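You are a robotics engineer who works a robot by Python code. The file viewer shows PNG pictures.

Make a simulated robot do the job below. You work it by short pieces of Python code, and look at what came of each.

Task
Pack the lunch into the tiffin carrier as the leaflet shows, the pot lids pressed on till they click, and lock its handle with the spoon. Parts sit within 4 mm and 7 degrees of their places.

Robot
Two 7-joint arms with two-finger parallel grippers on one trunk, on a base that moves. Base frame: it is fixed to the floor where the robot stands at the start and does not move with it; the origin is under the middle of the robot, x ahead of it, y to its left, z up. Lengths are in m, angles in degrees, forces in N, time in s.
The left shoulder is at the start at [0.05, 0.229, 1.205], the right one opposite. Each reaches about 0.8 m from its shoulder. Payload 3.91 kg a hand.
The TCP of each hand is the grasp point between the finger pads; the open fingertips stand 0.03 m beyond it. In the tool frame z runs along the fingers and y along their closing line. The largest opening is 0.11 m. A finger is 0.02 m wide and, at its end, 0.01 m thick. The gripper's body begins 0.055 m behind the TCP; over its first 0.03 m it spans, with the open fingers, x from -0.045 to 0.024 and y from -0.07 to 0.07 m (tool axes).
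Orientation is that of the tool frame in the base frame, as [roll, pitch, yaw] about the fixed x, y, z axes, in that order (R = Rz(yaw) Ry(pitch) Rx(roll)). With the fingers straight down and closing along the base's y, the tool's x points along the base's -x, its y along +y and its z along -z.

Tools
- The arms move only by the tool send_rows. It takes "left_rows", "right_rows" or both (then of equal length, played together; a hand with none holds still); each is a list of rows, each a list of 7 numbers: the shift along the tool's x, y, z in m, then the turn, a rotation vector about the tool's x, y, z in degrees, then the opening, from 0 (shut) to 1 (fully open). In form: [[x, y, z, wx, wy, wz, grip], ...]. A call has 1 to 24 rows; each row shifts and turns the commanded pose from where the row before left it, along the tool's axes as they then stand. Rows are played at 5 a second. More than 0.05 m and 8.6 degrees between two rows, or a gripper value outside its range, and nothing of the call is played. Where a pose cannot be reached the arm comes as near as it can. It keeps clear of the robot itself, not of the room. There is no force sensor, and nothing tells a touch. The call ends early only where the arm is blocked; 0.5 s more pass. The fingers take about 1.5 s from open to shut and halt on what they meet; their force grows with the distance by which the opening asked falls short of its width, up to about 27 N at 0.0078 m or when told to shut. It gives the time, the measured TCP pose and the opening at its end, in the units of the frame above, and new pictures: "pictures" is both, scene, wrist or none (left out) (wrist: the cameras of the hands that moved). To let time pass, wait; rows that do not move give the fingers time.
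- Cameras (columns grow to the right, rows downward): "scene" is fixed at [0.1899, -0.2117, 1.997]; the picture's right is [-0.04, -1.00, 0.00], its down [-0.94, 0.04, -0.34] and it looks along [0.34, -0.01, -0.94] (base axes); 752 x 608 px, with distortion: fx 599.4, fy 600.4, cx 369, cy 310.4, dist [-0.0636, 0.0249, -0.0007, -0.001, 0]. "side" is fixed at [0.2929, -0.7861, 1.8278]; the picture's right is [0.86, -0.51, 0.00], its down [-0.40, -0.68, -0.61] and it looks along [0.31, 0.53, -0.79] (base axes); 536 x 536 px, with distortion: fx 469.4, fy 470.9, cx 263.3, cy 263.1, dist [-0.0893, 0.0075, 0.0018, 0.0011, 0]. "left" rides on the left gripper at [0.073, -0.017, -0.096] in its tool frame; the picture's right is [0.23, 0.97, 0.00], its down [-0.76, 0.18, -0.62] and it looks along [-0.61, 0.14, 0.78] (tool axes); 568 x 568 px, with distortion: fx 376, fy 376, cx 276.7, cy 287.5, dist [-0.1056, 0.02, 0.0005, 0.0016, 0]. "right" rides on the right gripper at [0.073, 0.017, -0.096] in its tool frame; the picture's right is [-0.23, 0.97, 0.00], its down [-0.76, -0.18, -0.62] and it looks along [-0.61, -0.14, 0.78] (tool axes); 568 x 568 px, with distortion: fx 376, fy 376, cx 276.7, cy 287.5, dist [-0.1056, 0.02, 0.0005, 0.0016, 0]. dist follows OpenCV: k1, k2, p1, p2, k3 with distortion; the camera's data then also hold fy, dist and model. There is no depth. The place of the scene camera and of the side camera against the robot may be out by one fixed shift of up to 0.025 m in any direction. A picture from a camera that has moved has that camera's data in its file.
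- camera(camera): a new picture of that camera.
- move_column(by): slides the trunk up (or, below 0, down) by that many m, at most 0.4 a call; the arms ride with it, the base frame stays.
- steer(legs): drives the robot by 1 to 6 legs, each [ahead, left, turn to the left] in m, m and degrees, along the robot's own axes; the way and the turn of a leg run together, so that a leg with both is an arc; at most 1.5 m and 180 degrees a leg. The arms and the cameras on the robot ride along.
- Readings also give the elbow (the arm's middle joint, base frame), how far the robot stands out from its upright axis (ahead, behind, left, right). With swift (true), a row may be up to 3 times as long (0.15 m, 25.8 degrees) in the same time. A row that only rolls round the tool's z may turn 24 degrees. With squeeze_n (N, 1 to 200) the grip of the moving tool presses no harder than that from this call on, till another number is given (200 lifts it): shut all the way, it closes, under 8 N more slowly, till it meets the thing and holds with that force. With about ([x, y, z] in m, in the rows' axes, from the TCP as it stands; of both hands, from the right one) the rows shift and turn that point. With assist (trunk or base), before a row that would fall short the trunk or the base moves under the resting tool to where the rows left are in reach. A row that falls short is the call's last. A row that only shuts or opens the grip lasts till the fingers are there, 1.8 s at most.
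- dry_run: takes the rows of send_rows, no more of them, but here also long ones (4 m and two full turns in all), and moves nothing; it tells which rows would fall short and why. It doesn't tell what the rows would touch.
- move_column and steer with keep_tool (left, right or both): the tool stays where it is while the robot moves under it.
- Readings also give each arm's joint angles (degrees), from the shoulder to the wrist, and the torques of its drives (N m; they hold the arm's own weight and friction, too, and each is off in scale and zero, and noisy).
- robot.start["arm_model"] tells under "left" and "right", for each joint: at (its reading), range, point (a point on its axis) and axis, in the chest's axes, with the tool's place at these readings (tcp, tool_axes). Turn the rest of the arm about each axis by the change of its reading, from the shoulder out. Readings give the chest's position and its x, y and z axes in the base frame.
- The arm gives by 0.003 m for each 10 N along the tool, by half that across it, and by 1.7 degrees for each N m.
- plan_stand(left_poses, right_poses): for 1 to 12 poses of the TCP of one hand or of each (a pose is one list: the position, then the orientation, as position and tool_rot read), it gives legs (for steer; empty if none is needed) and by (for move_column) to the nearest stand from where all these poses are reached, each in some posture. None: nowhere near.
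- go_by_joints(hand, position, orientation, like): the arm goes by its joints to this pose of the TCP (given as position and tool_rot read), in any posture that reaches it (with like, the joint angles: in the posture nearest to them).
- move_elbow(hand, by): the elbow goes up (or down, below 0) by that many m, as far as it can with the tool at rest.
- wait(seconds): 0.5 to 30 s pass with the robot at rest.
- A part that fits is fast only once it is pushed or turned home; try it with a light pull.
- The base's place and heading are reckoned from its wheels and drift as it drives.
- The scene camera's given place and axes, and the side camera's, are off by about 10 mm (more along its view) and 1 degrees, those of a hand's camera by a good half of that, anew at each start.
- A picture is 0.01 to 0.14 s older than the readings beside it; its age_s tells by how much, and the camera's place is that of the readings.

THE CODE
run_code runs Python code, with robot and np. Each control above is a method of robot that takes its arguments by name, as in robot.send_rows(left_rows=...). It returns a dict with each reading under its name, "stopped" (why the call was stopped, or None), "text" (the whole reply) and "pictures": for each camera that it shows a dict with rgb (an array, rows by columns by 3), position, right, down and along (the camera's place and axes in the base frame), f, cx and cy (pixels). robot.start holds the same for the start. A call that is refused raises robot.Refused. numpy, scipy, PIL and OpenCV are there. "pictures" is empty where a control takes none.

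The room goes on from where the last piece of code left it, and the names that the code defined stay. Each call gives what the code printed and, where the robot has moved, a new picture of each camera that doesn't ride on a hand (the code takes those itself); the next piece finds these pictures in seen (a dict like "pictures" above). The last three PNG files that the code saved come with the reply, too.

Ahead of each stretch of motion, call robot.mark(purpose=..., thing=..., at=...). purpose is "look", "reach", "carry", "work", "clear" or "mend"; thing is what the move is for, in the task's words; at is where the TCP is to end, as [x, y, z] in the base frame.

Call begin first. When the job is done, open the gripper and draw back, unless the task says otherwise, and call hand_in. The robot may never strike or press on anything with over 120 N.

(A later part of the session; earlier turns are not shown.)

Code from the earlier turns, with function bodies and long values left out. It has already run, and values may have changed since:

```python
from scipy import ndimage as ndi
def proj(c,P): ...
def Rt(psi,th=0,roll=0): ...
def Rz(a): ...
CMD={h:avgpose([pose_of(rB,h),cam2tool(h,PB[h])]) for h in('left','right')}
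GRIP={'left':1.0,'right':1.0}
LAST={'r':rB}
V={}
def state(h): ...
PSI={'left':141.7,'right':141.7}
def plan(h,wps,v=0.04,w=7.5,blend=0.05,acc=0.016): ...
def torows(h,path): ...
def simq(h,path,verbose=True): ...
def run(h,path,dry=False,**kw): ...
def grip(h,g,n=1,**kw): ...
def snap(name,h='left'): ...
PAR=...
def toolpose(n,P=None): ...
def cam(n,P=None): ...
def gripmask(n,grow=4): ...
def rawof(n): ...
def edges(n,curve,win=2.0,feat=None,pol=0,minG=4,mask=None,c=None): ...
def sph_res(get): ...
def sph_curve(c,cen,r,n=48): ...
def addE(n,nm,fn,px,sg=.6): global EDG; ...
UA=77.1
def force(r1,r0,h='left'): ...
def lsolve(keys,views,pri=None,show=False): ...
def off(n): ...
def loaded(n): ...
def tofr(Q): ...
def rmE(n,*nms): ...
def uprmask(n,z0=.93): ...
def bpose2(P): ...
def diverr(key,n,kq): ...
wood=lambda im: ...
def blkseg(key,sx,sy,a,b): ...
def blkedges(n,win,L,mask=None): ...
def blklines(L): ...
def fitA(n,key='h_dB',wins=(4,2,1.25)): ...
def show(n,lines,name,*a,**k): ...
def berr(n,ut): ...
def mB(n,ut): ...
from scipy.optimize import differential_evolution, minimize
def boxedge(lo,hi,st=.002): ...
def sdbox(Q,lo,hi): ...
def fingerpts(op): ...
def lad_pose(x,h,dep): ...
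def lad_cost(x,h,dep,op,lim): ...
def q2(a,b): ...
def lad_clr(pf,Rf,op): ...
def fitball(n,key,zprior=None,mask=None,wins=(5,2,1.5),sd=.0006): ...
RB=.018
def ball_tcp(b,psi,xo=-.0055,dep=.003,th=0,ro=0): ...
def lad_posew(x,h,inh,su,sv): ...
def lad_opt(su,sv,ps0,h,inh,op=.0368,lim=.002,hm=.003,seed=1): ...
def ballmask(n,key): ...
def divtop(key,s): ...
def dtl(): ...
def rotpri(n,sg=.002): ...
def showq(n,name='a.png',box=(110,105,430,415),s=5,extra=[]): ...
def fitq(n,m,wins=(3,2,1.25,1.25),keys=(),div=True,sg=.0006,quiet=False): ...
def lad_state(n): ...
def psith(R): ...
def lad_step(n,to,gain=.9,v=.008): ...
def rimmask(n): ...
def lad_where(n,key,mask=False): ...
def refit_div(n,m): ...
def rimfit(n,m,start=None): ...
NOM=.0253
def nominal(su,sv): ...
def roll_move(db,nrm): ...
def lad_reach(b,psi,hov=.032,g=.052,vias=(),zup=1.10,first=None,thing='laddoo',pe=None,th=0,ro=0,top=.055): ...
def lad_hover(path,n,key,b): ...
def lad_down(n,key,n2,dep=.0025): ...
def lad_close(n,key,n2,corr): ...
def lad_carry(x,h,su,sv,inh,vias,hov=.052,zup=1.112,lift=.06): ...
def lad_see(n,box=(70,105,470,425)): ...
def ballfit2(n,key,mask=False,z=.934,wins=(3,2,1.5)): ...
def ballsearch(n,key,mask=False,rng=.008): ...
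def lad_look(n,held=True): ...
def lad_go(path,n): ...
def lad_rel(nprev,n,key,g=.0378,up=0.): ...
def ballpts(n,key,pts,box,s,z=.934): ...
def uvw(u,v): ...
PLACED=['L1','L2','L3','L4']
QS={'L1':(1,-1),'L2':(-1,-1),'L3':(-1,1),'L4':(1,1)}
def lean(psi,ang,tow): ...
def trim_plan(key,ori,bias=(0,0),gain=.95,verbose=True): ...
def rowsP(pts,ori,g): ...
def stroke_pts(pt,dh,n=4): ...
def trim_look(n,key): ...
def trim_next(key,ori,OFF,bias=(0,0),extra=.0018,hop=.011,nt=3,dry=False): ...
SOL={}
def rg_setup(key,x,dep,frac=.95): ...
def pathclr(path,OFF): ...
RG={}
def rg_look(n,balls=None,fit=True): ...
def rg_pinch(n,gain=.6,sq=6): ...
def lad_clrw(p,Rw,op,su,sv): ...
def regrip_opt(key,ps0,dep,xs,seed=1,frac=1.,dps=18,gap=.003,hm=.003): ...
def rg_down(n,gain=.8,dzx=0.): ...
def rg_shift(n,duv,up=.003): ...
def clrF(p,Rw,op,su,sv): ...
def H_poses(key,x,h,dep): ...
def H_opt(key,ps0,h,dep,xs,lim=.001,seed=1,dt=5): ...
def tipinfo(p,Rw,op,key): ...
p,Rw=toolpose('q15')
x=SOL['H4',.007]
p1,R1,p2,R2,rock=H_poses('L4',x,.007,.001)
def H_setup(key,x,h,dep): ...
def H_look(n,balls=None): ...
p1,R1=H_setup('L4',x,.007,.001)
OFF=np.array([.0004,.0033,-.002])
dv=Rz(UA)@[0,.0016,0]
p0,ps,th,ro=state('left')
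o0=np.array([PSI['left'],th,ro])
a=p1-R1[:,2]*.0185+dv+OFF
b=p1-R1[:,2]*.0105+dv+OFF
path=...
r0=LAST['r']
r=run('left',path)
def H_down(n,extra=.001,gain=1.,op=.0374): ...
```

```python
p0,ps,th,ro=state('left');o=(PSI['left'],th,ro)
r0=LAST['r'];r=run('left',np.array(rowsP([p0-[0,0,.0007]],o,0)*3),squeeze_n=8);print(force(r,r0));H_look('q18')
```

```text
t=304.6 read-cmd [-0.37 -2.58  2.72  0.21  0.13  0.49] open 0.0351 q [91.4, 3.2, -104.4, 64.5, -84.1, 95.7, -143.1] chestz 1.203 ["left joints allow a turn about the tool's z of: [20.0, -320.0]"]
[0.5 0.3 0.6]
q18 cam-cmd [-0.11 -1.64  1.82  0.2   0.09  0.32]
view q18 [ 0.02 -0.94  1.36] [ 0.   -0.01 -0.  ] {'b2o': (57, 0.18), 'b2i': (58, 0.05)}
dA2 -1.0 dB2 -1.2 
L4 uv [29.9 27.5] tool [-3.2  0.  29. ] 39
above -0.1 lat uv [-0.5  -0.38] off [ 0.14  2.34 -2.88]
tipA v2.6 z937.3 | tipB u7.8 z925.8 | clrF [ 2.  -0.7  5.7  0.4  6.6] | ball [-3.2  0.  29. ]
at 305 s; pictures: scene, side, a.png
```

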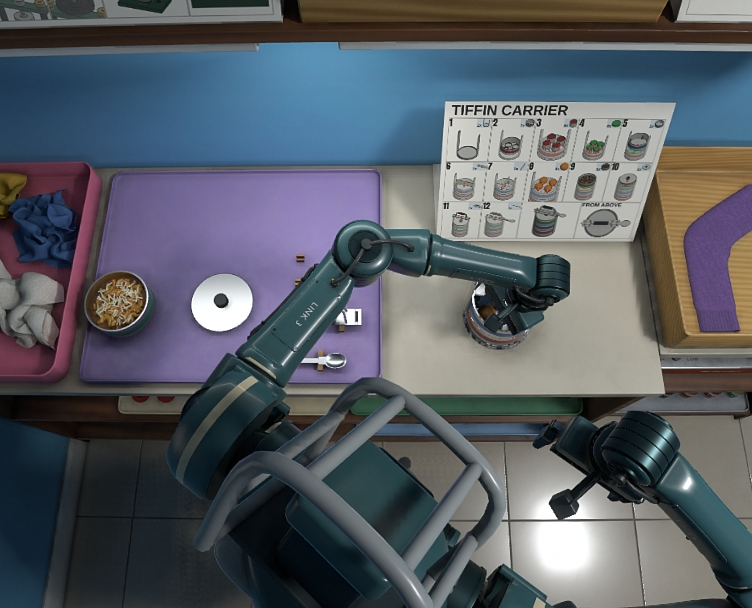

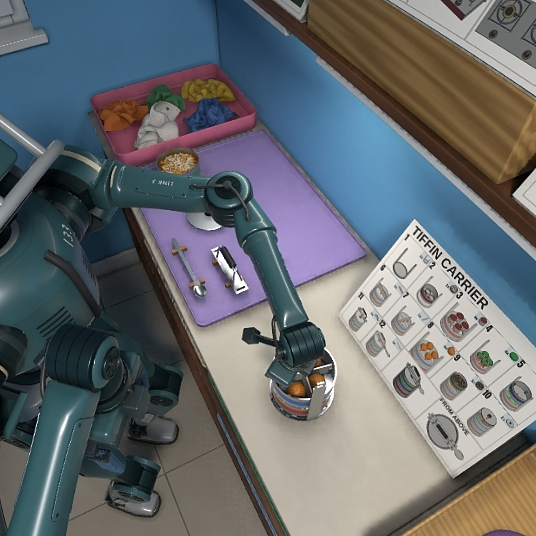

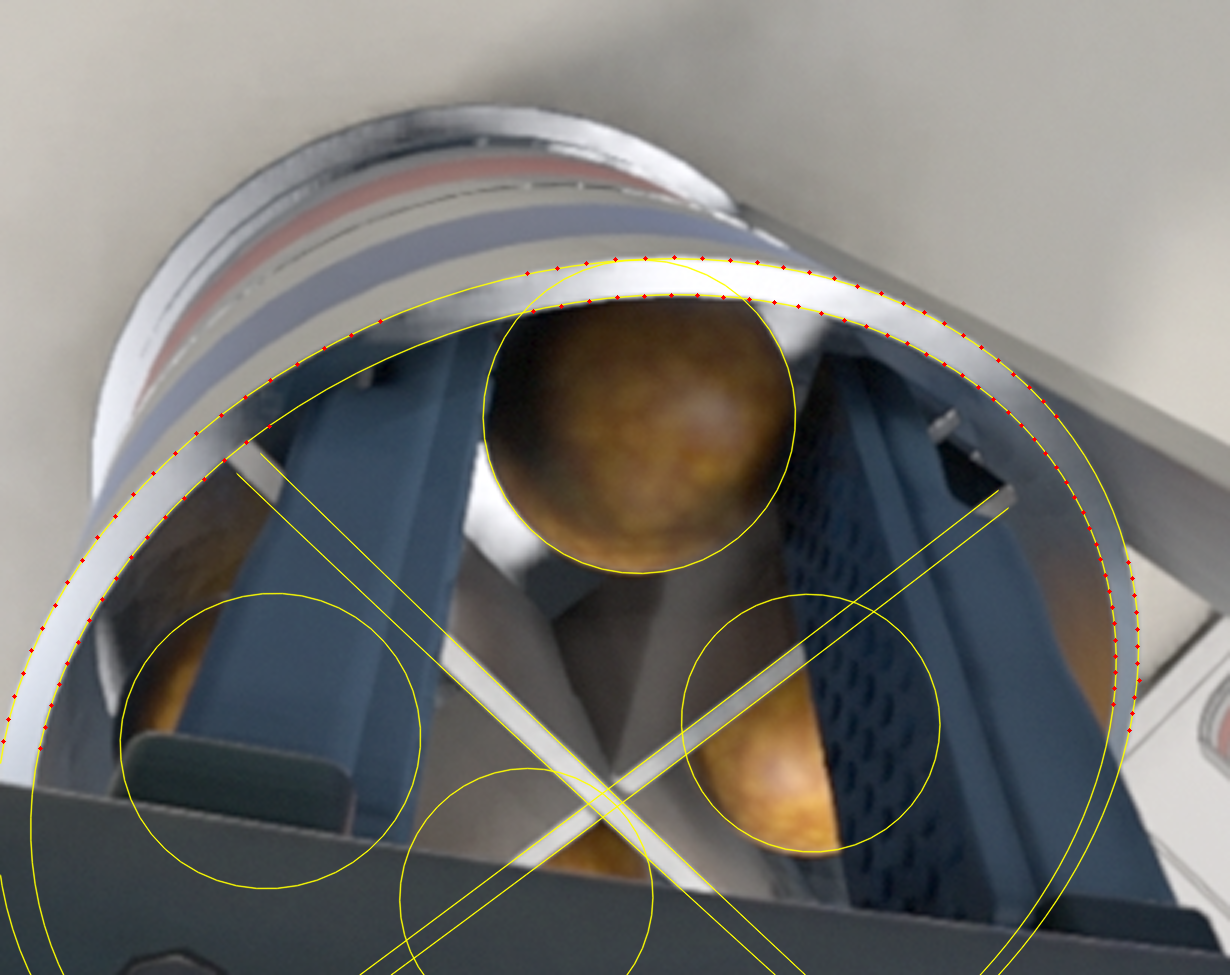

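```python
def H_end(n,key,stable,h,inh=None,lim=.0008,dt=7,op=.0378):
    p,R1=toolpose(n);inh=(PAR[key]-p)@R1 if inh is None else inh;su,sv=QS[key];t0=(PAR[key]-stable)*[1,1,0]/RB*.8;t0[2]=np.sqrt(1-t0@t0);tl=R1.T@t0;o=np.array([PSI['left'],*state('left')[2:]])
    def pose(x):
        R2=Rt(*(o+x[:3]));rock=-RB*(R2@tl)*[1,1,0];b=nominal(su,sv)+Rz(UA)@[x[3],x[4],h]-rock;return b-R2@inh,R2,b,rock
    def cost(x):
        c=clrF(*pose(x)[:2],op,su,sv);return -1000*c[:4].min()+3000*max(0,.0025-c[4])+3000*max(0,np.hypot(x[3],x[4])-lim)+.01*np.abs(x[:3]).sum()
    r=differential_evolution(cost,[(-6,6),(-dt,dt),(-dt,dt),(-lim,lim),(-lim,lim)],popsize=10,maxiter=50,seed=1,polish=False,tol=0);p2,R2,b,rock=pose(r.x)
    print(h,(r.x*[1,1,1,1e3,1e3]).round(1),'ball',(tofr(b[None])[0]*1000).round(1),'rock',(rock@Rz(UA)*1000).round(1)[:2],tipinfo(p2,R2,op,key).split('| ball')[0])
    return dict(p=p2,o=o+r.x[:3],inh=inh,tl=tl,h=h)
E={h:H_end('q18','L4',uvw(.0311,.0261),h) for h in(.006,.009,.012)}
```

```text
0.006 [-4.4  5.1  2.2  0.7  0.3] ball [ 27.9  26.6 940. ] rock [-0.9 -1.7] tipA v0.5 z943.1 | tipB u4.4 z933.1 | clrF [-0.  -0.   5.9 -0.   2.5] 
0.009 [-3.8  5.3  1.1  0.8  0. ] ball [ 27.8  26.6 943. ] rock [-0.7 -2. ] tipA v0.7 z946.7 | tipB u4.2 z935.6 | clrF [0.2 0.2 5.9 0.2 2.5] 
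0.012 [-3.   4.8  1.   0.8  0.2] ball [ 27.6  26.6 946. ] rock [-0.5 -1.9] tipA v0.9 z949.7 | tipB u3.9 z938.5 | clrF [0.4 0.4 5.9 0.4 2.5]
at 305 s; pictures: none, as the robot has not moved
```

```python
def H_shift(e,n,OFF):
    p0,ps,th,ro=state('left');o0=np.array([PSI['left'],th,ro]);key=RG['key'];inh=e['inh'];b0=p0+Rt(*o0)@inh;b1=e['p']+OFF+Rt(*e['o'])@inh;rows=[]
    for s,sz in((0,.45),(.35,.85),(.8,1),(1,1)):
        o=o0+(e['o']-o0)*s;b=b0+(b1-b0)*[s,s,sz];rows.append(np.r_[b-Rt(*o)@inh,o,0])
    r0=LAST['r'];r=run('left',np.array(rows));print(force(r,r0));H_held(e,n)
def H_held(e,n):
    key=RG['key'];H_look(n,[]);p,Rw=toolpose(n);PAR['bh']=p+Rw@e['inh']
    for w in(3,1.5):
        px=edges(n,sph_curve(cam(n),PAR['bh'],RB,90),w,pol=0,minG=3,mask=rimmask(n));addE(n,'bh',sph_res(lambda P:(P['bh'],RB)),px,sg=.4)
        lsolve(['bh'],[n],pri=lambda P:(((P['bh']-p)@Rw-e['inh'])/[.002,.0005,.0007]))
    rmE(n,'bh');rest=PAR['bh']-RB*(Rw@e['tl'])*[1,1,0];Rb=Rz(np.degrees(PAR['byaw2'][0]))
    print('in hand',((PAR['bh']-p)@Rw*1000).round(1),'ball',((PAR['bh']-PAR['blue2'])@Rb*1000+[0,0,27]).round(1),'will rest at',((rest-PAR['blue2'])@Rb*1000).round(1)[:2]);e['rest']=rest*[1,1,0]+[0,0,.934]
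    showq(n,box=(70,100,480,425),s=3,extra=[sph_curve(cam(n),PAR['bh'],RB)])
e=H_end('q18','L4',uvw(.0311,.0261),.008)
H_shift(e,'q19',np.array([0,.0028,-.0006]))
```

```text
0.008 [-4.1  5.5  1.1  0.8 -0. ] ball [ 27.9  26.6 942. ] rock [-0.8 -2. ] tipA v0.6 z945.7 | tipB u4.3 z934.6 | clrF [0.1 0.1 5.9 0.1 2.5] 
t=305.9 read-cmd [ 1.42 -3.64  2.34  0.02  0.08  0.26] open 0.0351 q [93.3, 7.1, -103.6, 72.8, -86.8, 91.3, -142.1] chestz 1.203 ["left joints allow a turn about the tool's z of: [30.0, -310.0]"]
[-2.6 -2.2 -7.4]
q19 cam-cmd [-0.32 -2.35  1.53  0.04  0.19  0.29]
view q19 [ 0.69 -0.82  0.73] [ 0. -0.  0.] {'b2o': (63, 0.14), 'b2i': (63, 0.1)}
dA2 -0.8 dB2 -1.2 
above 9.3 lat uv [-0.37 -1.48] off [-1.06  2.82 -2.02]
tipA v0.8 z946.8 | tipB u5.4 z936.3 | clrF [0.2 1.3 8.2 1.7 1.8] | ball [-1.6 -0.9 38.7]
in hand [-2.6 -0.4 28.2] ball [27.1 27.1 10.2] will rest at [26.4 25.1]
at 306 s; pictures: scene, side, a.png
```

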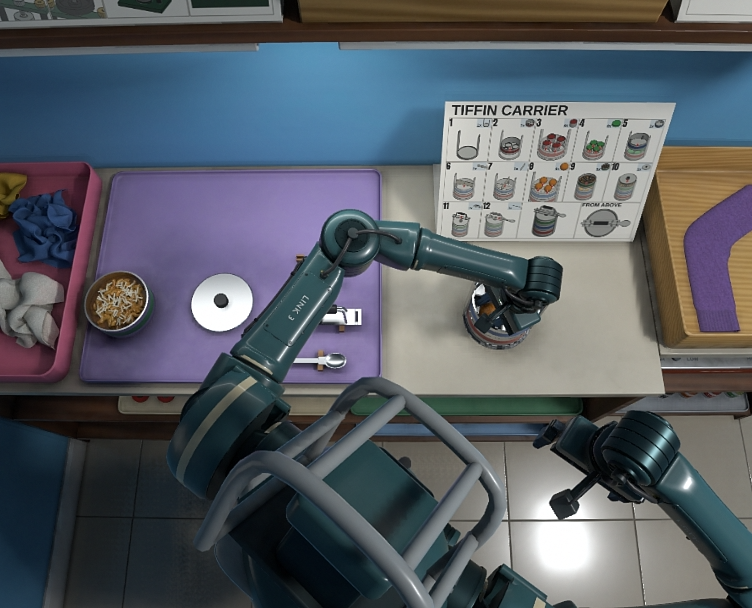

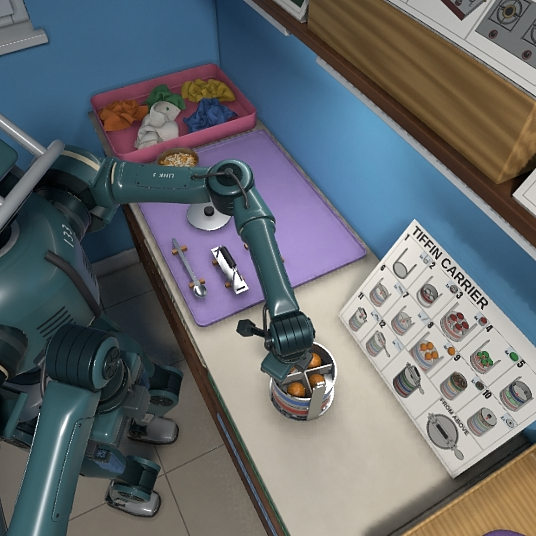

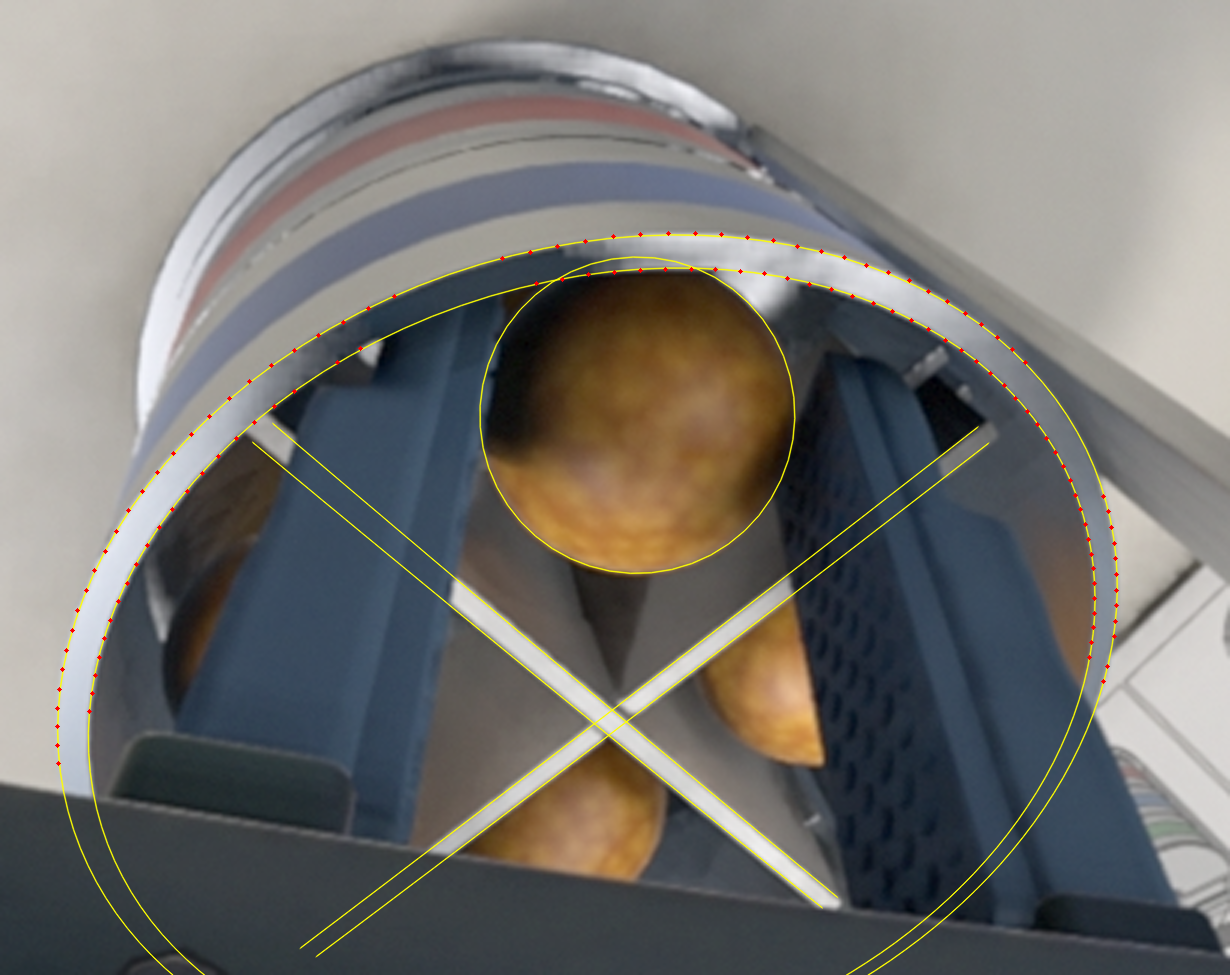

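```python
r0=LAST['r'];r=grip('left',.0381);print(force(r,r0));PAR['L4']=e['rest'].copy();H_look('q20')
```

```text
t=306.2 read-cmd [ 1.02 -3.34  2.54 -0.02  0.17  0.28] open 0.0382 q [93.3, 7.2, -103.6, 72.8, -86.8, 91.3, -142.1] chestz 1.203 ["left joints allow a turn about the tool's z of: [30.0, -310.0]"]
[-0.3  0.4  0.8]
q20 cam-cmd [-0.75 -2.14  1.7   0.04  0.22  0.29]
view q20 [ 0.41 -0.76  0.8 ] [ 0.   -0.01 -0.  ] {'b2o': (56, 0.16), 'b2i': (56, 0.07)}
dA2 -1.0 dB2 -1.2 
L4 uv [27.3 26.1] tool [-4.9 -1.  38.4] 54
above 9.5 lat uv [2.41 0.47] off [-0.49  2.58 -2.22]
tipA v0.2 z947.3 | tipB u4.5 z936.2 | clrF [-0.4  0.5  6.2  0.3  1.7] | ball [-4.9 -1.  38.4]
at 306 s; pictures: scene, side, a.png
```

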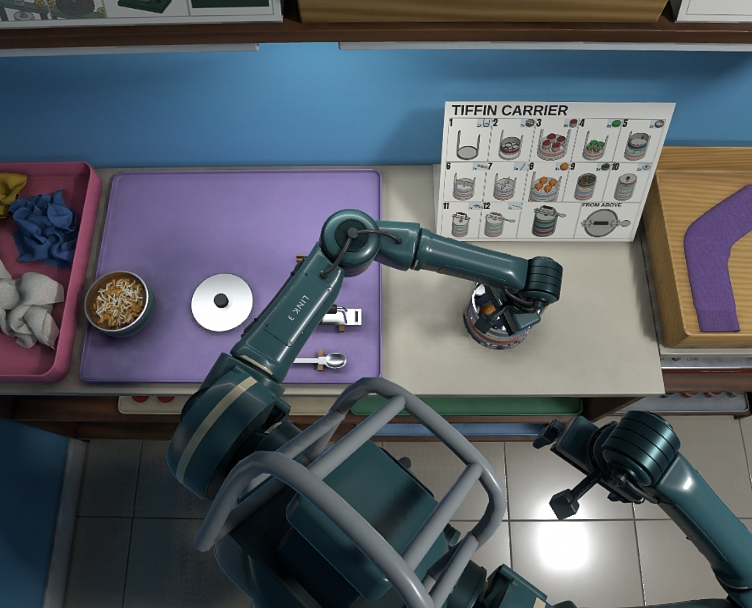

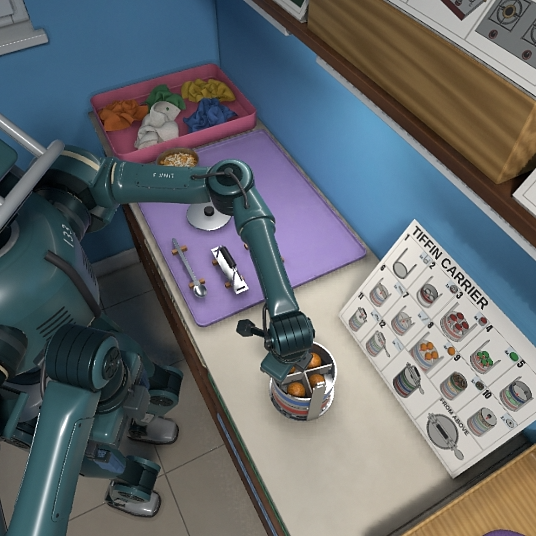

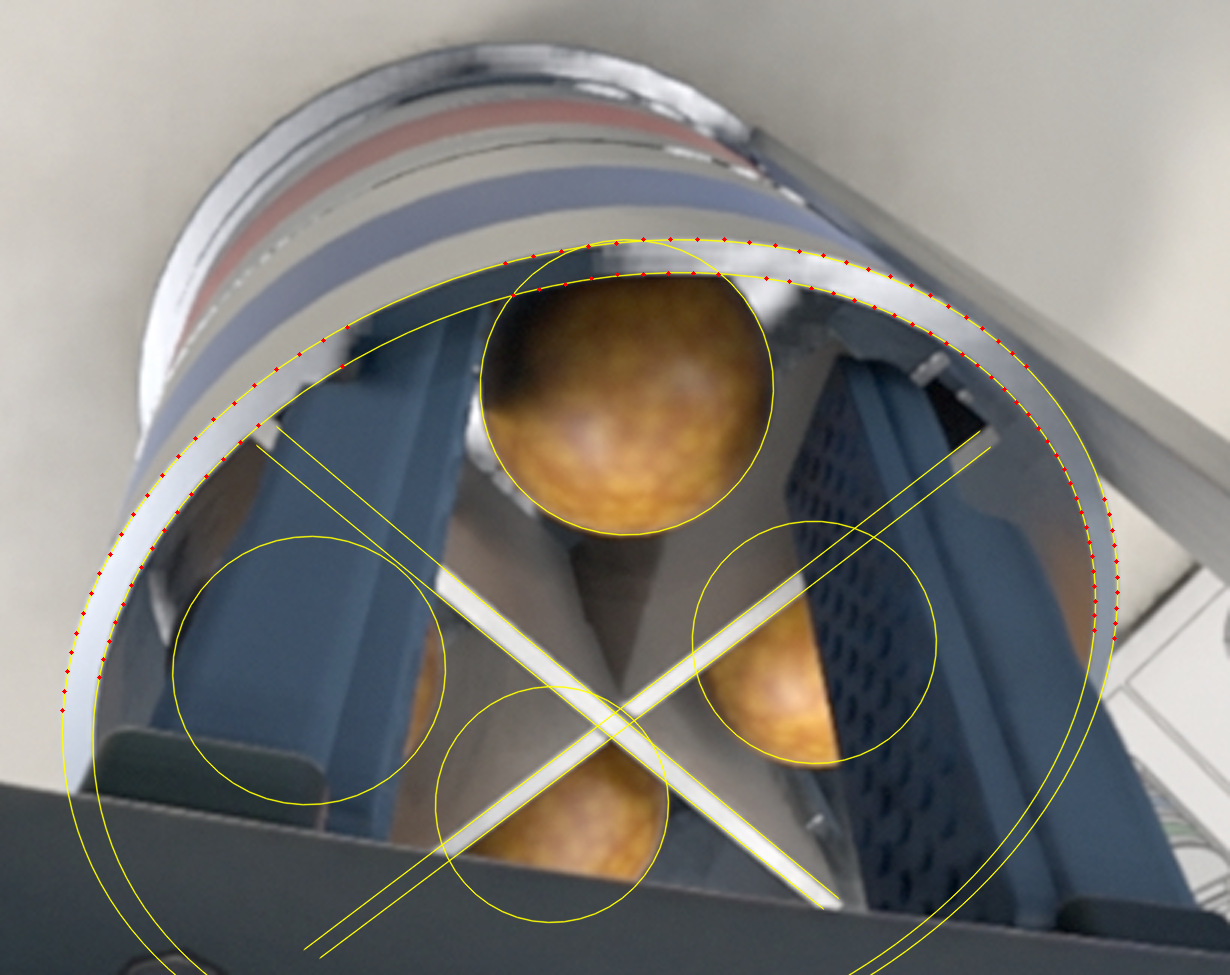

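```python
def hop(pend,oend,gend,zt=.986,first=.012,g1=None,mid=None):
    p0,ps,th,ro=state('left');o0=np.array([PSI['left'],th,ro]);oend=np.array(oend);t0=p0+.03*Rt(*o0)[:,2];t1=pend+.03*Rt(*oend)[:,2];g0=GRIP['left']*.11
    W=[dict(d=[0,0,first],v=.01,b=.004)] if first else []
    W+=[dict(tip=np.r_[t0[:2],zt-.008],g=gend if g1 is None else g1,v=.025,b=.012)]
    om=(o0+oend)/2;W+=[dict(tip=np.r_[(t0[:2]+t1[:2])/2 if mid is None else mid,zt+.002],psi=om[0],th=om[1]*.6,ro=om[2]*.6,g=gend,v=.047,b=.03),dict(tip=np.r_[t1[:2],zt-.008],psi=oend[0],th=oend[1],ro=oend[2],v=.047,b=.012),dict(p=pend,v=.015)]
    return plan('left',W,v=.047,w=8.2,acc=.02)
x=SOL['H3',.008];p1,R1=H_setup('L3',x,.004,.001)
OFF=np.array([.001,.003,-.002])
def entry(p1,R1,su,sv,zup,du=0.,dv=0.): return p1-R1[:,2]*.018+[0,0,zup]+Rz(UA)@[su*du,sv*dv,0]
for zu in(.016,.012,.007,0): print(zu,tipinfo(entry(p1,R1,-1,1,zu),R1,.028,'L3'))
path=hop(entry(p1,R1,-1,1,.014)+OFF,x[:3],.028);pathclr(path,OFF);simq('left',path);print(np.abs(np.array(torows('left',path))[:,3:6]).max(),np.linalg.norm(np.array(torows('left',path))[:,3:6],axis=1).max())
```

```text
0.016 tipA v4.2 z970.5 | tipB u6.2 z959.9 | clrF [19.6 10.4 25.7  5.6 17.7] | ball [-10.    3.5  62.2]
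0.012 tipA v4.2 z966.5 | tipB u6.2 z955.9 | clrF [15.7  7.4 22.2  4.4 16.4] | ball [-9.   2.7 58.4]
0.007 tipA v4.2 z961.5 | tipB u6.2 z950.9 | clrF [11.   5.3 18.2  4.4 14.8] | ball [-7.9  1.6 53.6]
0 tipA v4.2 z954.5 | tipB u6.2 z943.9 | clrF [ 5.   3.1 13.3  4.4 12.6] | ball [-6.2  0.  47. ]
wall/body [-0.7  4.7] dividers 2.3 balls [21.3 26.2 14.2  7.2] rows 16
rows 16 err 0.0 minmargin [73. 30. 43. 58. 78. 22. 30.] end [  94.   20. -102.   86.  -85.   61.  -43.]
7.537024103601642 8.178485035256331
at 306 s; pictures: none, as the robot has not moved
```

```python
print(np.round(np.array(path),4))
print(x,p1,OFF)
print(CMD, PSI, GRIP)
```

```text
[[  0.5428  -0.4482   0.9798 115.2439  -7.6459 -11.1667   0.038 ]
 [  0.5428  -0.4482   1.0004 115.3688  -7.6425 -11.1363   0.0307]
 [  0.5428  -0.451    1.0085 121.2846  -7.4824  -9.6965   0.028 ]
 [  0.5429  -0.4545   1.0102 128.8672  -7.2773  -7.8511   0.028 ]
 [  0.543   -0.4581   1.0118 136.4507  -7.0722  -6.0055   0.028 ]
 [  0.5431  -0.4617   1.0135 144.0341  -6.8671  -4.16     0.028 ]
 [  0.5431  -0.4652   1.0152 151.6175  -6.6619  -2.3144   0.028 ]
 [  0.5432  -0.4688   1.0168 159.2009  -6.4609  -0.4684   0.028 ]
 [  0.5427  -0.472    1.017  166.7602  -6.8368   1.4262   0.028 ]
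 [  0.5416  -0.4748   1.0153 174.245   -7.9125   3.3686   0.028 ]
 [  0.5405  -0.4776   1.0135 181.7254  -9.0177   5.3127   0.028 ]
 [  0.5393  -0.4804   1.0118 189.2057 -10.1229   7.2568   0.028 ]
 [  0.5382  -0.4832   1.01   196.686  -11.2282   9.2009   0.028 ]
 [  0.537   -0.486    1.0082 204.1663 -12.3334  11.145    0.028 ]
 [  0.5361  -0.4882   1.0067 210.2961 -13.239   12.7381   0.028 ]
 [  0.5358  -0.4888   0.992  211.934  -13.4811  13.1638   0.028 ]]
[211.93402455 -13.48105475  13.16378288  -0.0062309   -1.1844141    2.88930622  -2.55854228   0.00094712  -0.00029576] [ 0.53350655 -0.49748866  0.9629125 ] [ 0.001  0.003 -0.002]
{'left': (array([ 0.54277786, -0.44815662,  0.97005678]), array([[-0.42268158,  0.8983651 ,  0.1195007 ],
       [ 0.89645863,  0.39509312,  0.20065728],
       [ 0.13304959,  0.19194157, -0.97234574]])), 'right': (array([ 0.24213174, -0.50400011,  1.18485251]), array([[-0.78496045,  0.61954587,  0.00004072],
       [ 0.61954585,  0.78496043, -0.00024362],
       [-0.0001829 , -0.00016601, -0.99999997]]))} {'left': np.float64(115.24394756462328), 'right': 141.7} {'left': 0.3463636363636364, 'right': 1.0}
at 306 s; pictures: none, as the robot has not moved
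```

```python
print(RG, PLACED, QS, NOM, RB)
for k in PLACED: print(k, ((PAR[k]-PAR['blue2'])@Rz(np.degrees(PAR['byaw2'][0]))*1000).round(1))
```

```text
{'key': 'L3', 'x': array([211.93402455, -13.48105475,  13.16378288,  -0.0062309 ,  -1.1844141 ,   2.88930622,  -2.55854228,   0.00094712,  -0.00029576]), 'dep': 0.001, 'inh': array([-0.0062309,  0.       ,  0.029    ]), 'ax': array([0.07623316, 0.33091167, 1.        ]), 'Rw': array([[-0.82527471, -0.56009911, -0.07218473],
       [-0.51436848,  0.79827575, -0.31333831],
       [ 0.23312383, -0.22146064, -0.94689412]]), 'su': -1, 'sv': 1, 'op': 0.0372, 'dz': np.float64(0.009521308413196317), 'lat': array([0.00007967, 0.00245833, 0.        ]), 'h': 0.004} ['L1', 'L2', 'L3', 'L4'] {'L1': (1, -1), 'L2': (-1, -1), 'L3': (-1, 1), 'L4': (1, 1)} 0.0253 0.018
L1 [ 22.6 -26.  -27. ]
L2 [-24.3 -20.3 -27. ]
L3 [-29.6  24.4 -27. ]
L4 [ 27.3  26.1 -27. ]
at 306 s; pictures: none, as the robot has not moved
```

```python
print(off('q20'))
robot.mark(purpose='mend',thing='laddoo',at=[float(v) for v in p1])
r0=LAST['r'];r=run('left',path);print(force(r,r0))
H_look('s1')
```

```text
[-0.00049467  0.00258461 -0.00221584]
t=310.2 read-cmd [ 0.89 -2.25  0.94 -0.36  0.15  0.42] open 0.0299 q [92.5, 20.0, -98.7, 85.5, -87.2, 63.3, -42.6] chestz 1.2011 ["left joints allow a turn about the tool's z of: [120.0, -240.0]"]
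[ 0.8  1.5 -0.7]
s1 cam-cmd [ 0.48 -1.5   0.67 -0.2   0.29  0.39]
view s1 [ 0.47 -1.    0.41] [-0. -0. -0.] {'b2o': (81, 0.12), 'b2i': (80, 0.15)}
dA2 -1.2 dB2 -1.2 
L3 uv [-30.4  24.8] tool [-6.7  3.2 59.9] 68
above 30.0 lat uv [-2.56 -2.07] off [-0.92  2.25 -0.94]
tipA v1.8 z967.7 | tipB u4.6 z956.6 | clrF [16.2  6.8 23.   5.8 15.3] | ball [-6.7  3.2 59.9]
at 310 s; pictures: scene, side, a.png
```

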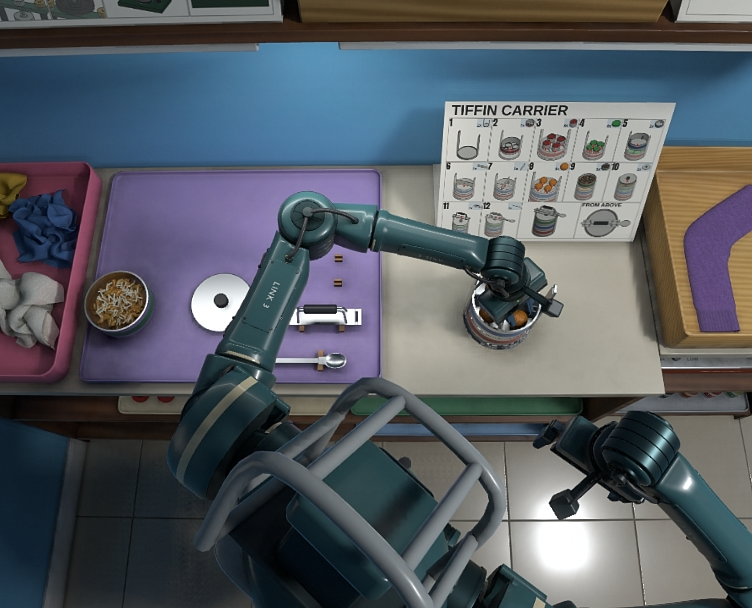

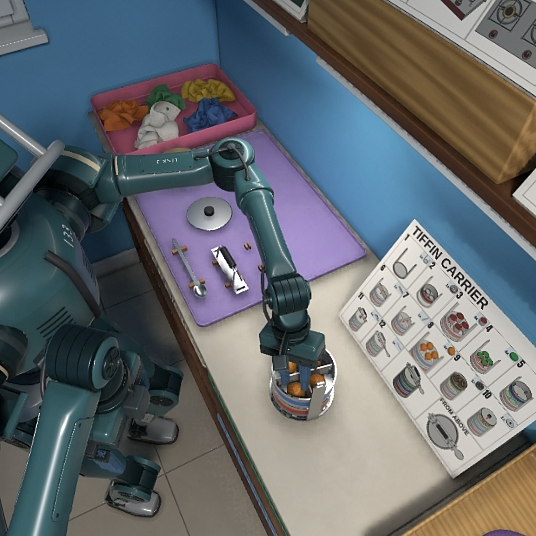

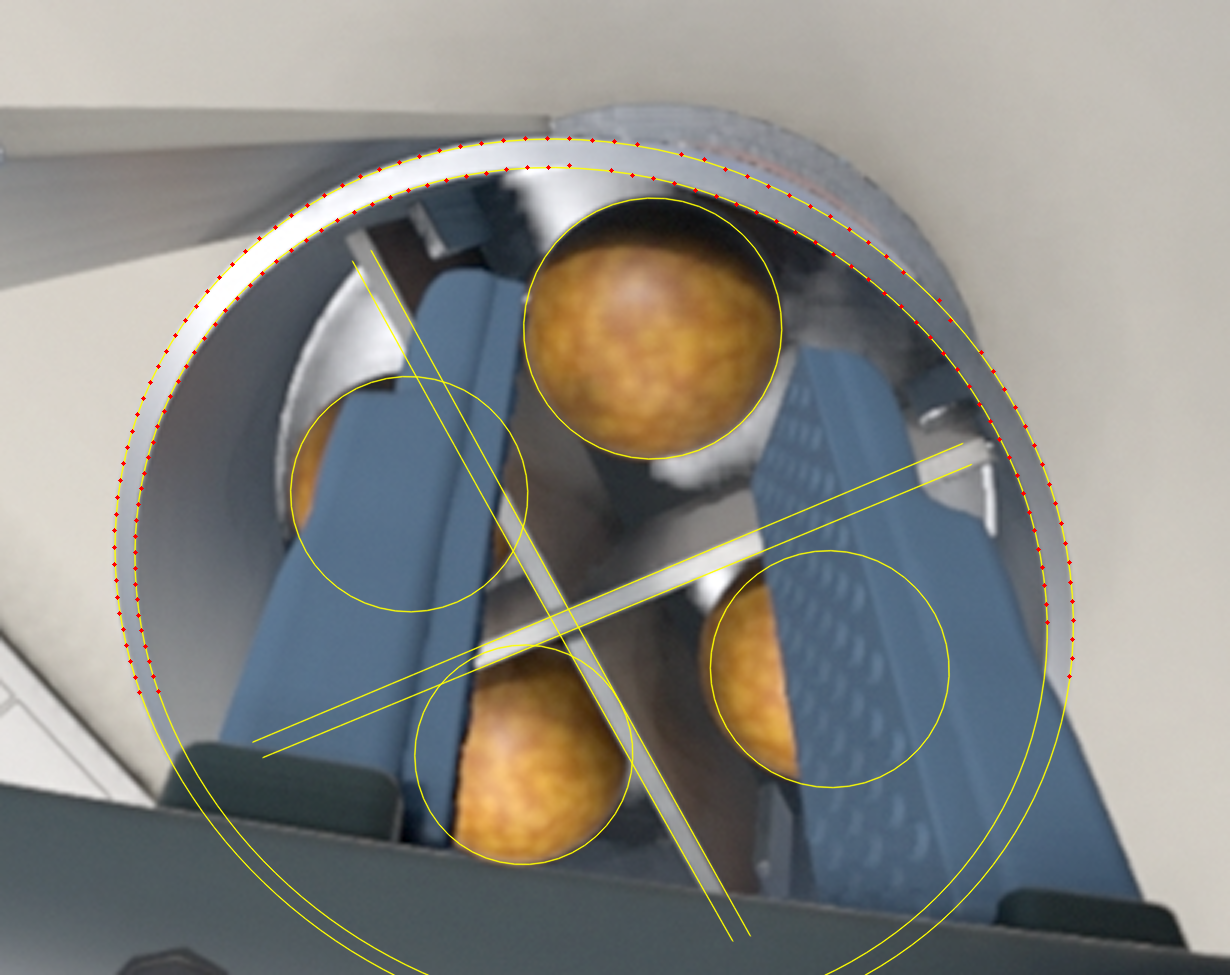

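```python
p1,R1=H_setup('L3',x,.004,.001)
pa=p1-R1[:,2]*.0105
print(tipinfo(pa,R1,.034,'L3'))
print(tipinfo(p1,R1,.0372,'L3'))
p0,Rw0=toolpose('s1')
for s in np.linspace(0,1,7):
    print(round(s,2),tipinfo(p0+(pa-p0)*s,Rw0,.028+.006*max(0,(s-.5)*2),'L3'))
for k in('p9','q17','q18','q19','q20','q16','q15'):
    if k in V: print(k,(off(k)*1000).round(1))
```

```text
tipA v2.3 z948.1 | tipB u7.5 z936.1 | clrF [1.8 1.8 9.9 1.5 8.8] | ball [-6.2  0.  39.5]
tipA v1.1 z938.5 | tipB u9.9 z925.8 | clrF [ 0.5  0.2  3.3 -0.7  7. ] | ball [-6.2  0.  29. ]
0.0 tipA v2.5 z967.5 | tipB u5.2 z956.8 | clrF [16.2  7.3 23.6  6.3 15.3] | ball [-6.7  3.2 59.9]
0.17 tipA v2.8 z964.2 | tipB u6.0 z953.5 | clrF [13.1  5.9 20.8  5.7 14.9] | ball [-6.6  2.7 56.5]
0.33 tipA v3.2 z960.8 | tipB u6.7 z950.1 | clrF [10.   5.5 18.3  5.1 14.4] | ball [-6.6  2.2 53.1]
0.5 tipA v3.5 z957.5 | tipB u7.4 z946.8 | clrF [ 6.9  5.1 16.   4.5 14. ] | ball [-6.5  1.7 49.7]
0.67 tipA v3.1 z954.4 | tipB u7.5 z943.2 | clrF [ 4.1  4.  13.3  3.5 11.6] | ball [-6.5  1.1 46.3]
0.83 tipA v2.7 z951.2 | tipB u7.6 z939.7 | clrF [ 2.1  2.9 11.1  2.4  9.9] | ball [-6.4  0.6 42.9]
1.0 tipA v2.3 z948.1 | tipB u7.7 z936.1 | clrF [ 1.7  1.9 10.   1.4  9.1] | ball [-6.3  0.1 39.5]
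q17 [-0.6  2.3 -3.3]
q18 [ 0.1  2.3 -2.9]
q19 [-1.1  2.8 -2. ]
q20 [-0.5  2.6 -2.2]
q16 [-1.1  1.3 -1.3]
q15 [-0.2  2.5 -0.4]
at 310 s; pictures: none, as the robot has not moved
```

```python
x3=H_opt('L3',212,.008,.001,(-.009,-.003),seed=2)
x3b=H_opt('L3',212,.008,.0,(-.009,-.003),seed=3)
```

```text
L3 0.008 0.001 [211.9 -13.8  13.   -5.4  -0.    3.8  -3.2   0.4   0.3] start [-0.  -0.   3.2 -0.   8.2] end [1.2 0.9 7.5 0.9 2.2]
L3 0.008 0.0 [211.9 -13.8  13.6  -5.7  -0.7   2.9  -3.6   0.9   0.2] start [0.2 0.2 4.4 0.2 8.5] end [1.1 1.  7.8 1.1 2.6]
at 310 s; pictures: none, as the robot has not moved
```

```python
x=x3;p1,R1=H_setup('L3',x,.008,.001)
OFF=np.array([-.0006,.0024,-.002])
pa=p1-R1[:,2]*.0105
print(tipinfo(pa,R1,.034,'L3'))
p0=CMD['left'][0].copy();o0=np.array([PSI['left'],*state('left')[2:]]);o1=np.array(x[:3])
rows=[np.r_[p0+(pa+OFF-p0)*[sx,sx,sz],o0+(o1-o0)*sx,g] for sx,sz,g in((.5,.15,.028),(.8,.42,.028),(.95,.7,.031),(1,.9,.034),(1,1,.034))]
r0=LAST['r'];r=run('left',np.array(rows));print(force(r,r0))
H_look('s2')
```

```text
tipA v1.7 z947.8 | tipB u6.9 z936.0 | clrF [1.2 1.1 9.9 2.3 9.5] | ball [-5.4  0.  39.5]
t=311.8 read-cmd [-1.23 -1.81  1.44 -0.08 -0.17  0.39] open 0.0339 q [90.5, 19.0, -99.7, 84.5, -88.8, 61.6, -42.5] chestz 1.2011 ["left joints allow a turn about the tool's z of: [120.0, -240.0]"]
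[0.4 1.  1.7]
s2 cam-cmd [ 0.69 -1.3   0.89 -0.11 -0.06  0.25]
view s2 [ 0.16 -1.29  0.73] [-0.   -0.01 -0.  ] {'b2o': (72, 0.12), 'b2i': (67, 0.1)}
dA2 -1.0 dB2 0.2 
L3 uv [-30.4  25.2] tool [-5.4 -0.2 38.9] 55
above 9.3 lat uv [0.16 0.12] off [ 0.02  2.33 -1.51]
tipA v2.3 z947.4 | tipB u7.1 z935.5 | clrF [1.7 1.2 9.7 1.8 9.7] | ball [-5.4 -0.2 38.9]
at 312 s; pictures: scene, side, a.png
```

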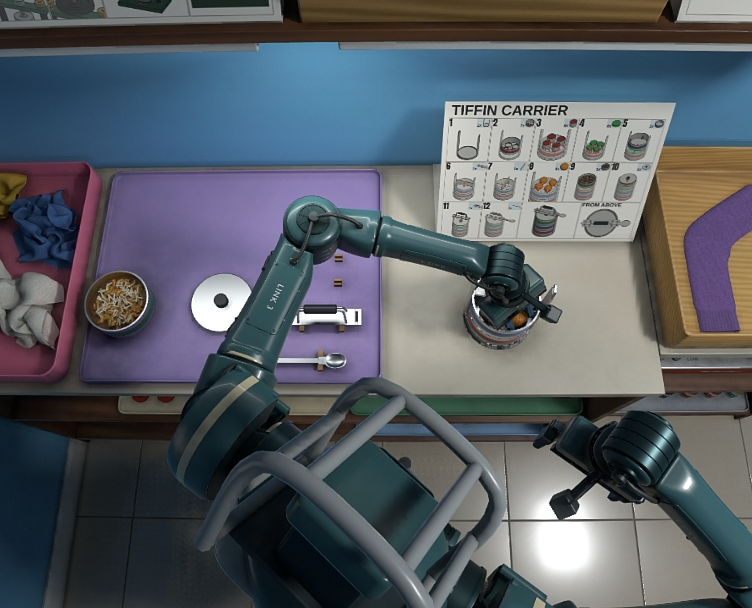

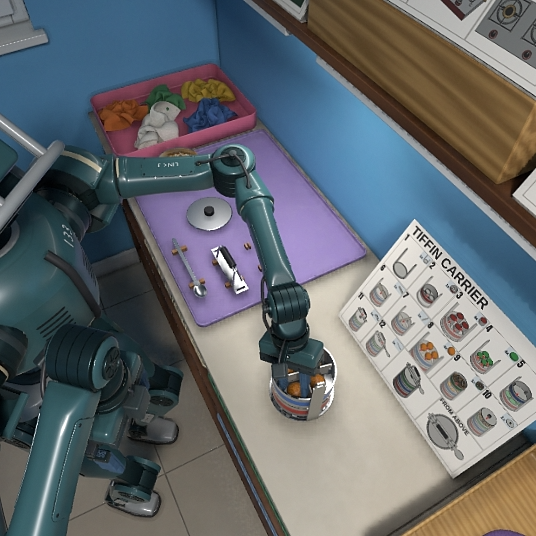

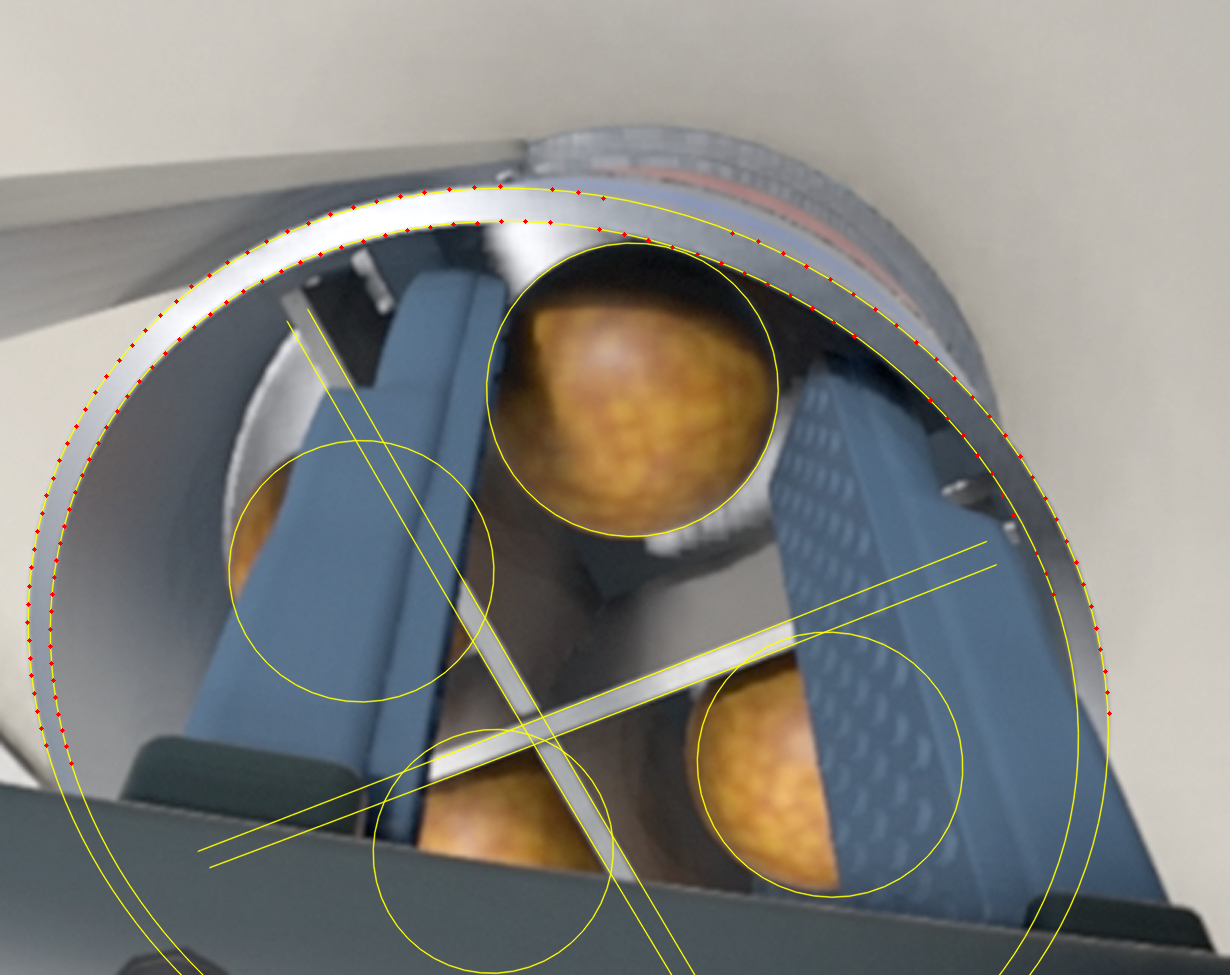

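```python
ST3=PAR['L3'].copy()
H_down('s3')
```

```text
[ -3.4  -0.1 -10.3]
t=313.1 read-cmd [ 0.26 -1.12  3.78 -0.22 -0.13  0.31] open 0.037 q [89.5, 18.4, -100.0, 83.5, -89.3, 60.8, -42.9] chestz 1.2011 ["left joints allow a turn about the tool's z of: [120.0, -220.0]"]
[-0.4  1.2  5.1]
s3 cam-cmd [ 0.04 -1.04  3.07 -0.21 -0.04  0.22]
view s3 [ 0.51 -0.99  1.41] [-0.   -0.01 -0.  ] {'b2o': (70, 0.14), 'b2i': (51, 0.07)}
dA2 -1.2 dB2 0.2 
L3 uv [-30.8  24.5] tool [-5.2 -0.6 30.6] 30
above 1.3 lat uv [0.61 0.24] off [-0.61  1.71 -3.69]
tipA v0.5 z939.6 | tipB u8.8 z926.9 | clrF [-0.   0.1  4.7  0.6  9. ] | ball [-5.2 -0.6 30.6]
at 313 s; pictures: scene, side, a.png
```

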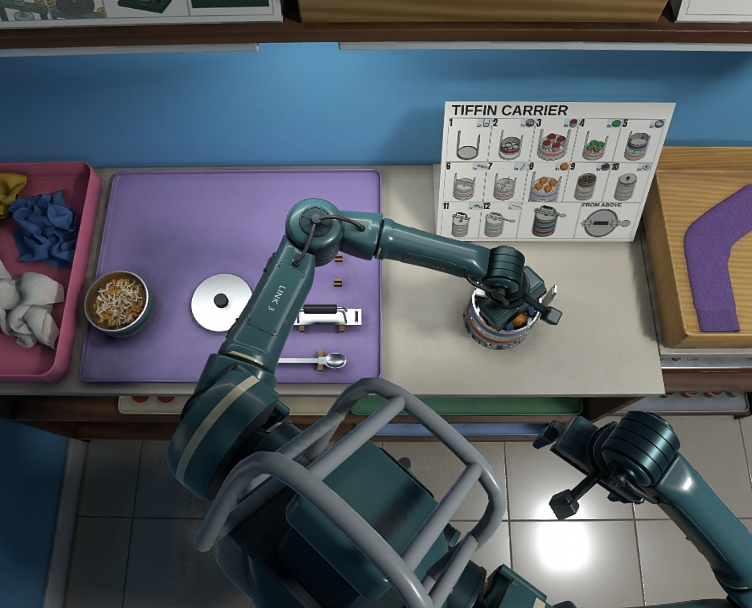

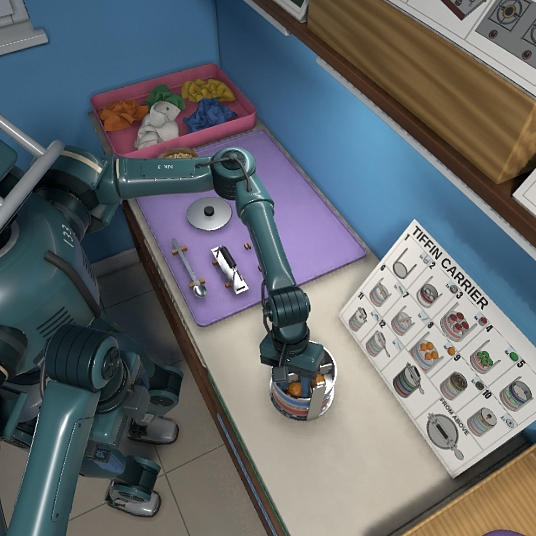

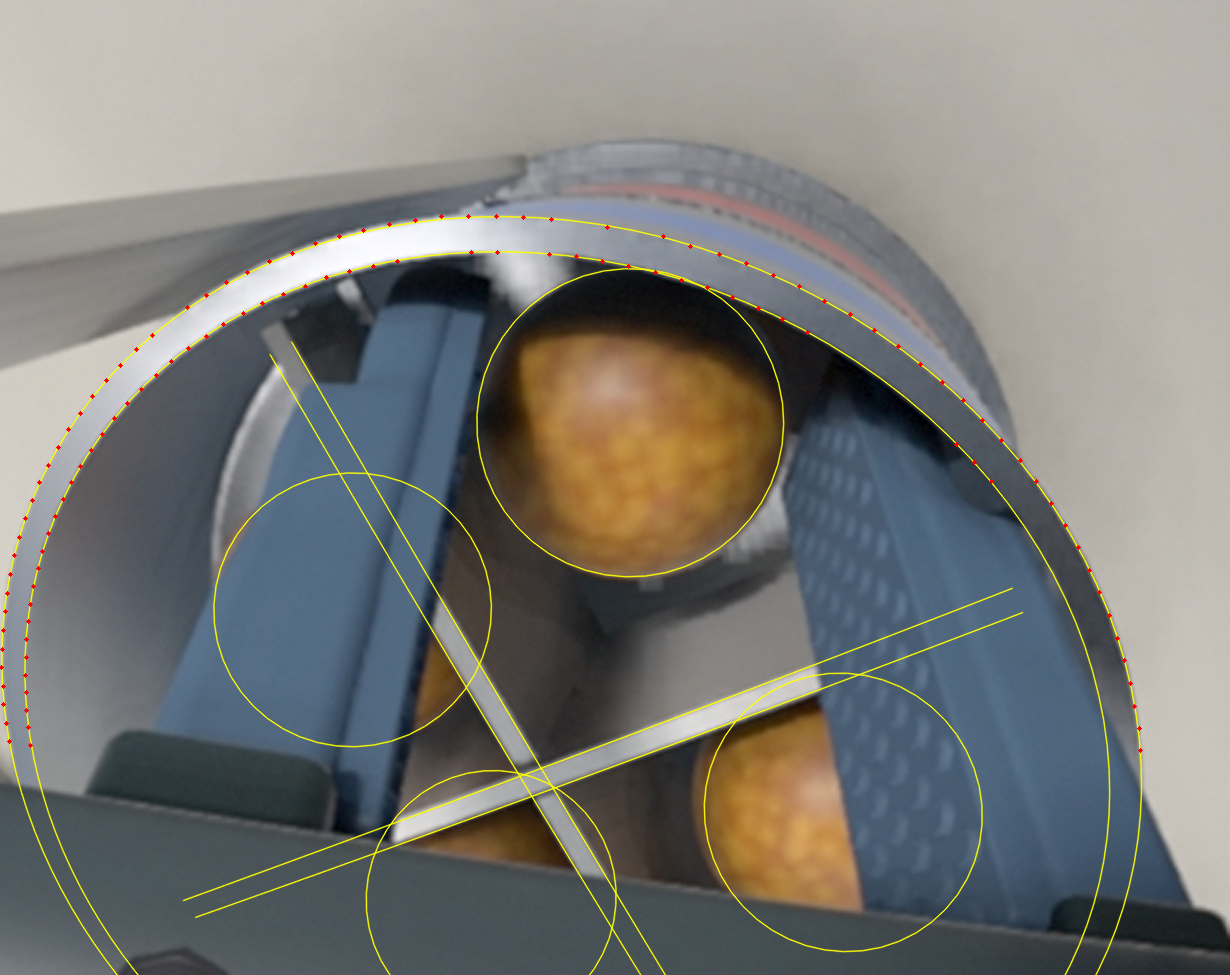

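```python
p0=CMD['left'][0].copy();o=(PSI['left'],*state('left')[2:])
r0=LAST['r'];r=run('left',np.array(rowsP([p0-[0,0,.0003]],o,0)*3),squeeze_n=8);print(force(r,r0))
H_look('s4')
```

```text
t=314.0 read-cmd [ 1.66 -1.52  3.28 -0.35 -0.1   0.34] open 0.0348 q [89.5, 18.4, -100.0, 83.6, -89.5, 60.7, -42.8] chestz 1.2011 ["left joints allow a turn about the tool's z of: [120.0, -220.0]"]
[-0.3 -1.3 -2.5]
s4 cam-cmd [-0.33 -1.61  3.22 -0.42 -0.07  0.28]
view s4 [ 0.15 -0.74  0.87] [-0.   -0.01 -0.  ] {'b2o': (71, 0.17), 'b2i': (57, 0.09)}
dA2 -1.0 dB2 0.0 
L3 uv [-30.9  24.5] tool [-4.9 -0.8 29.7] 20
above 0.4 lat uv [0.92 0.23] off [-0.59  1.78 -3.03]
tipA v1.3 z938.4 | tipB u9.6 z926.2 | clrF [0.8 0.4 4.6 1.1 9. ] | ball [-4.9 -0.8 29.7]
at 314 s; pictures: scene, side, a.png
```

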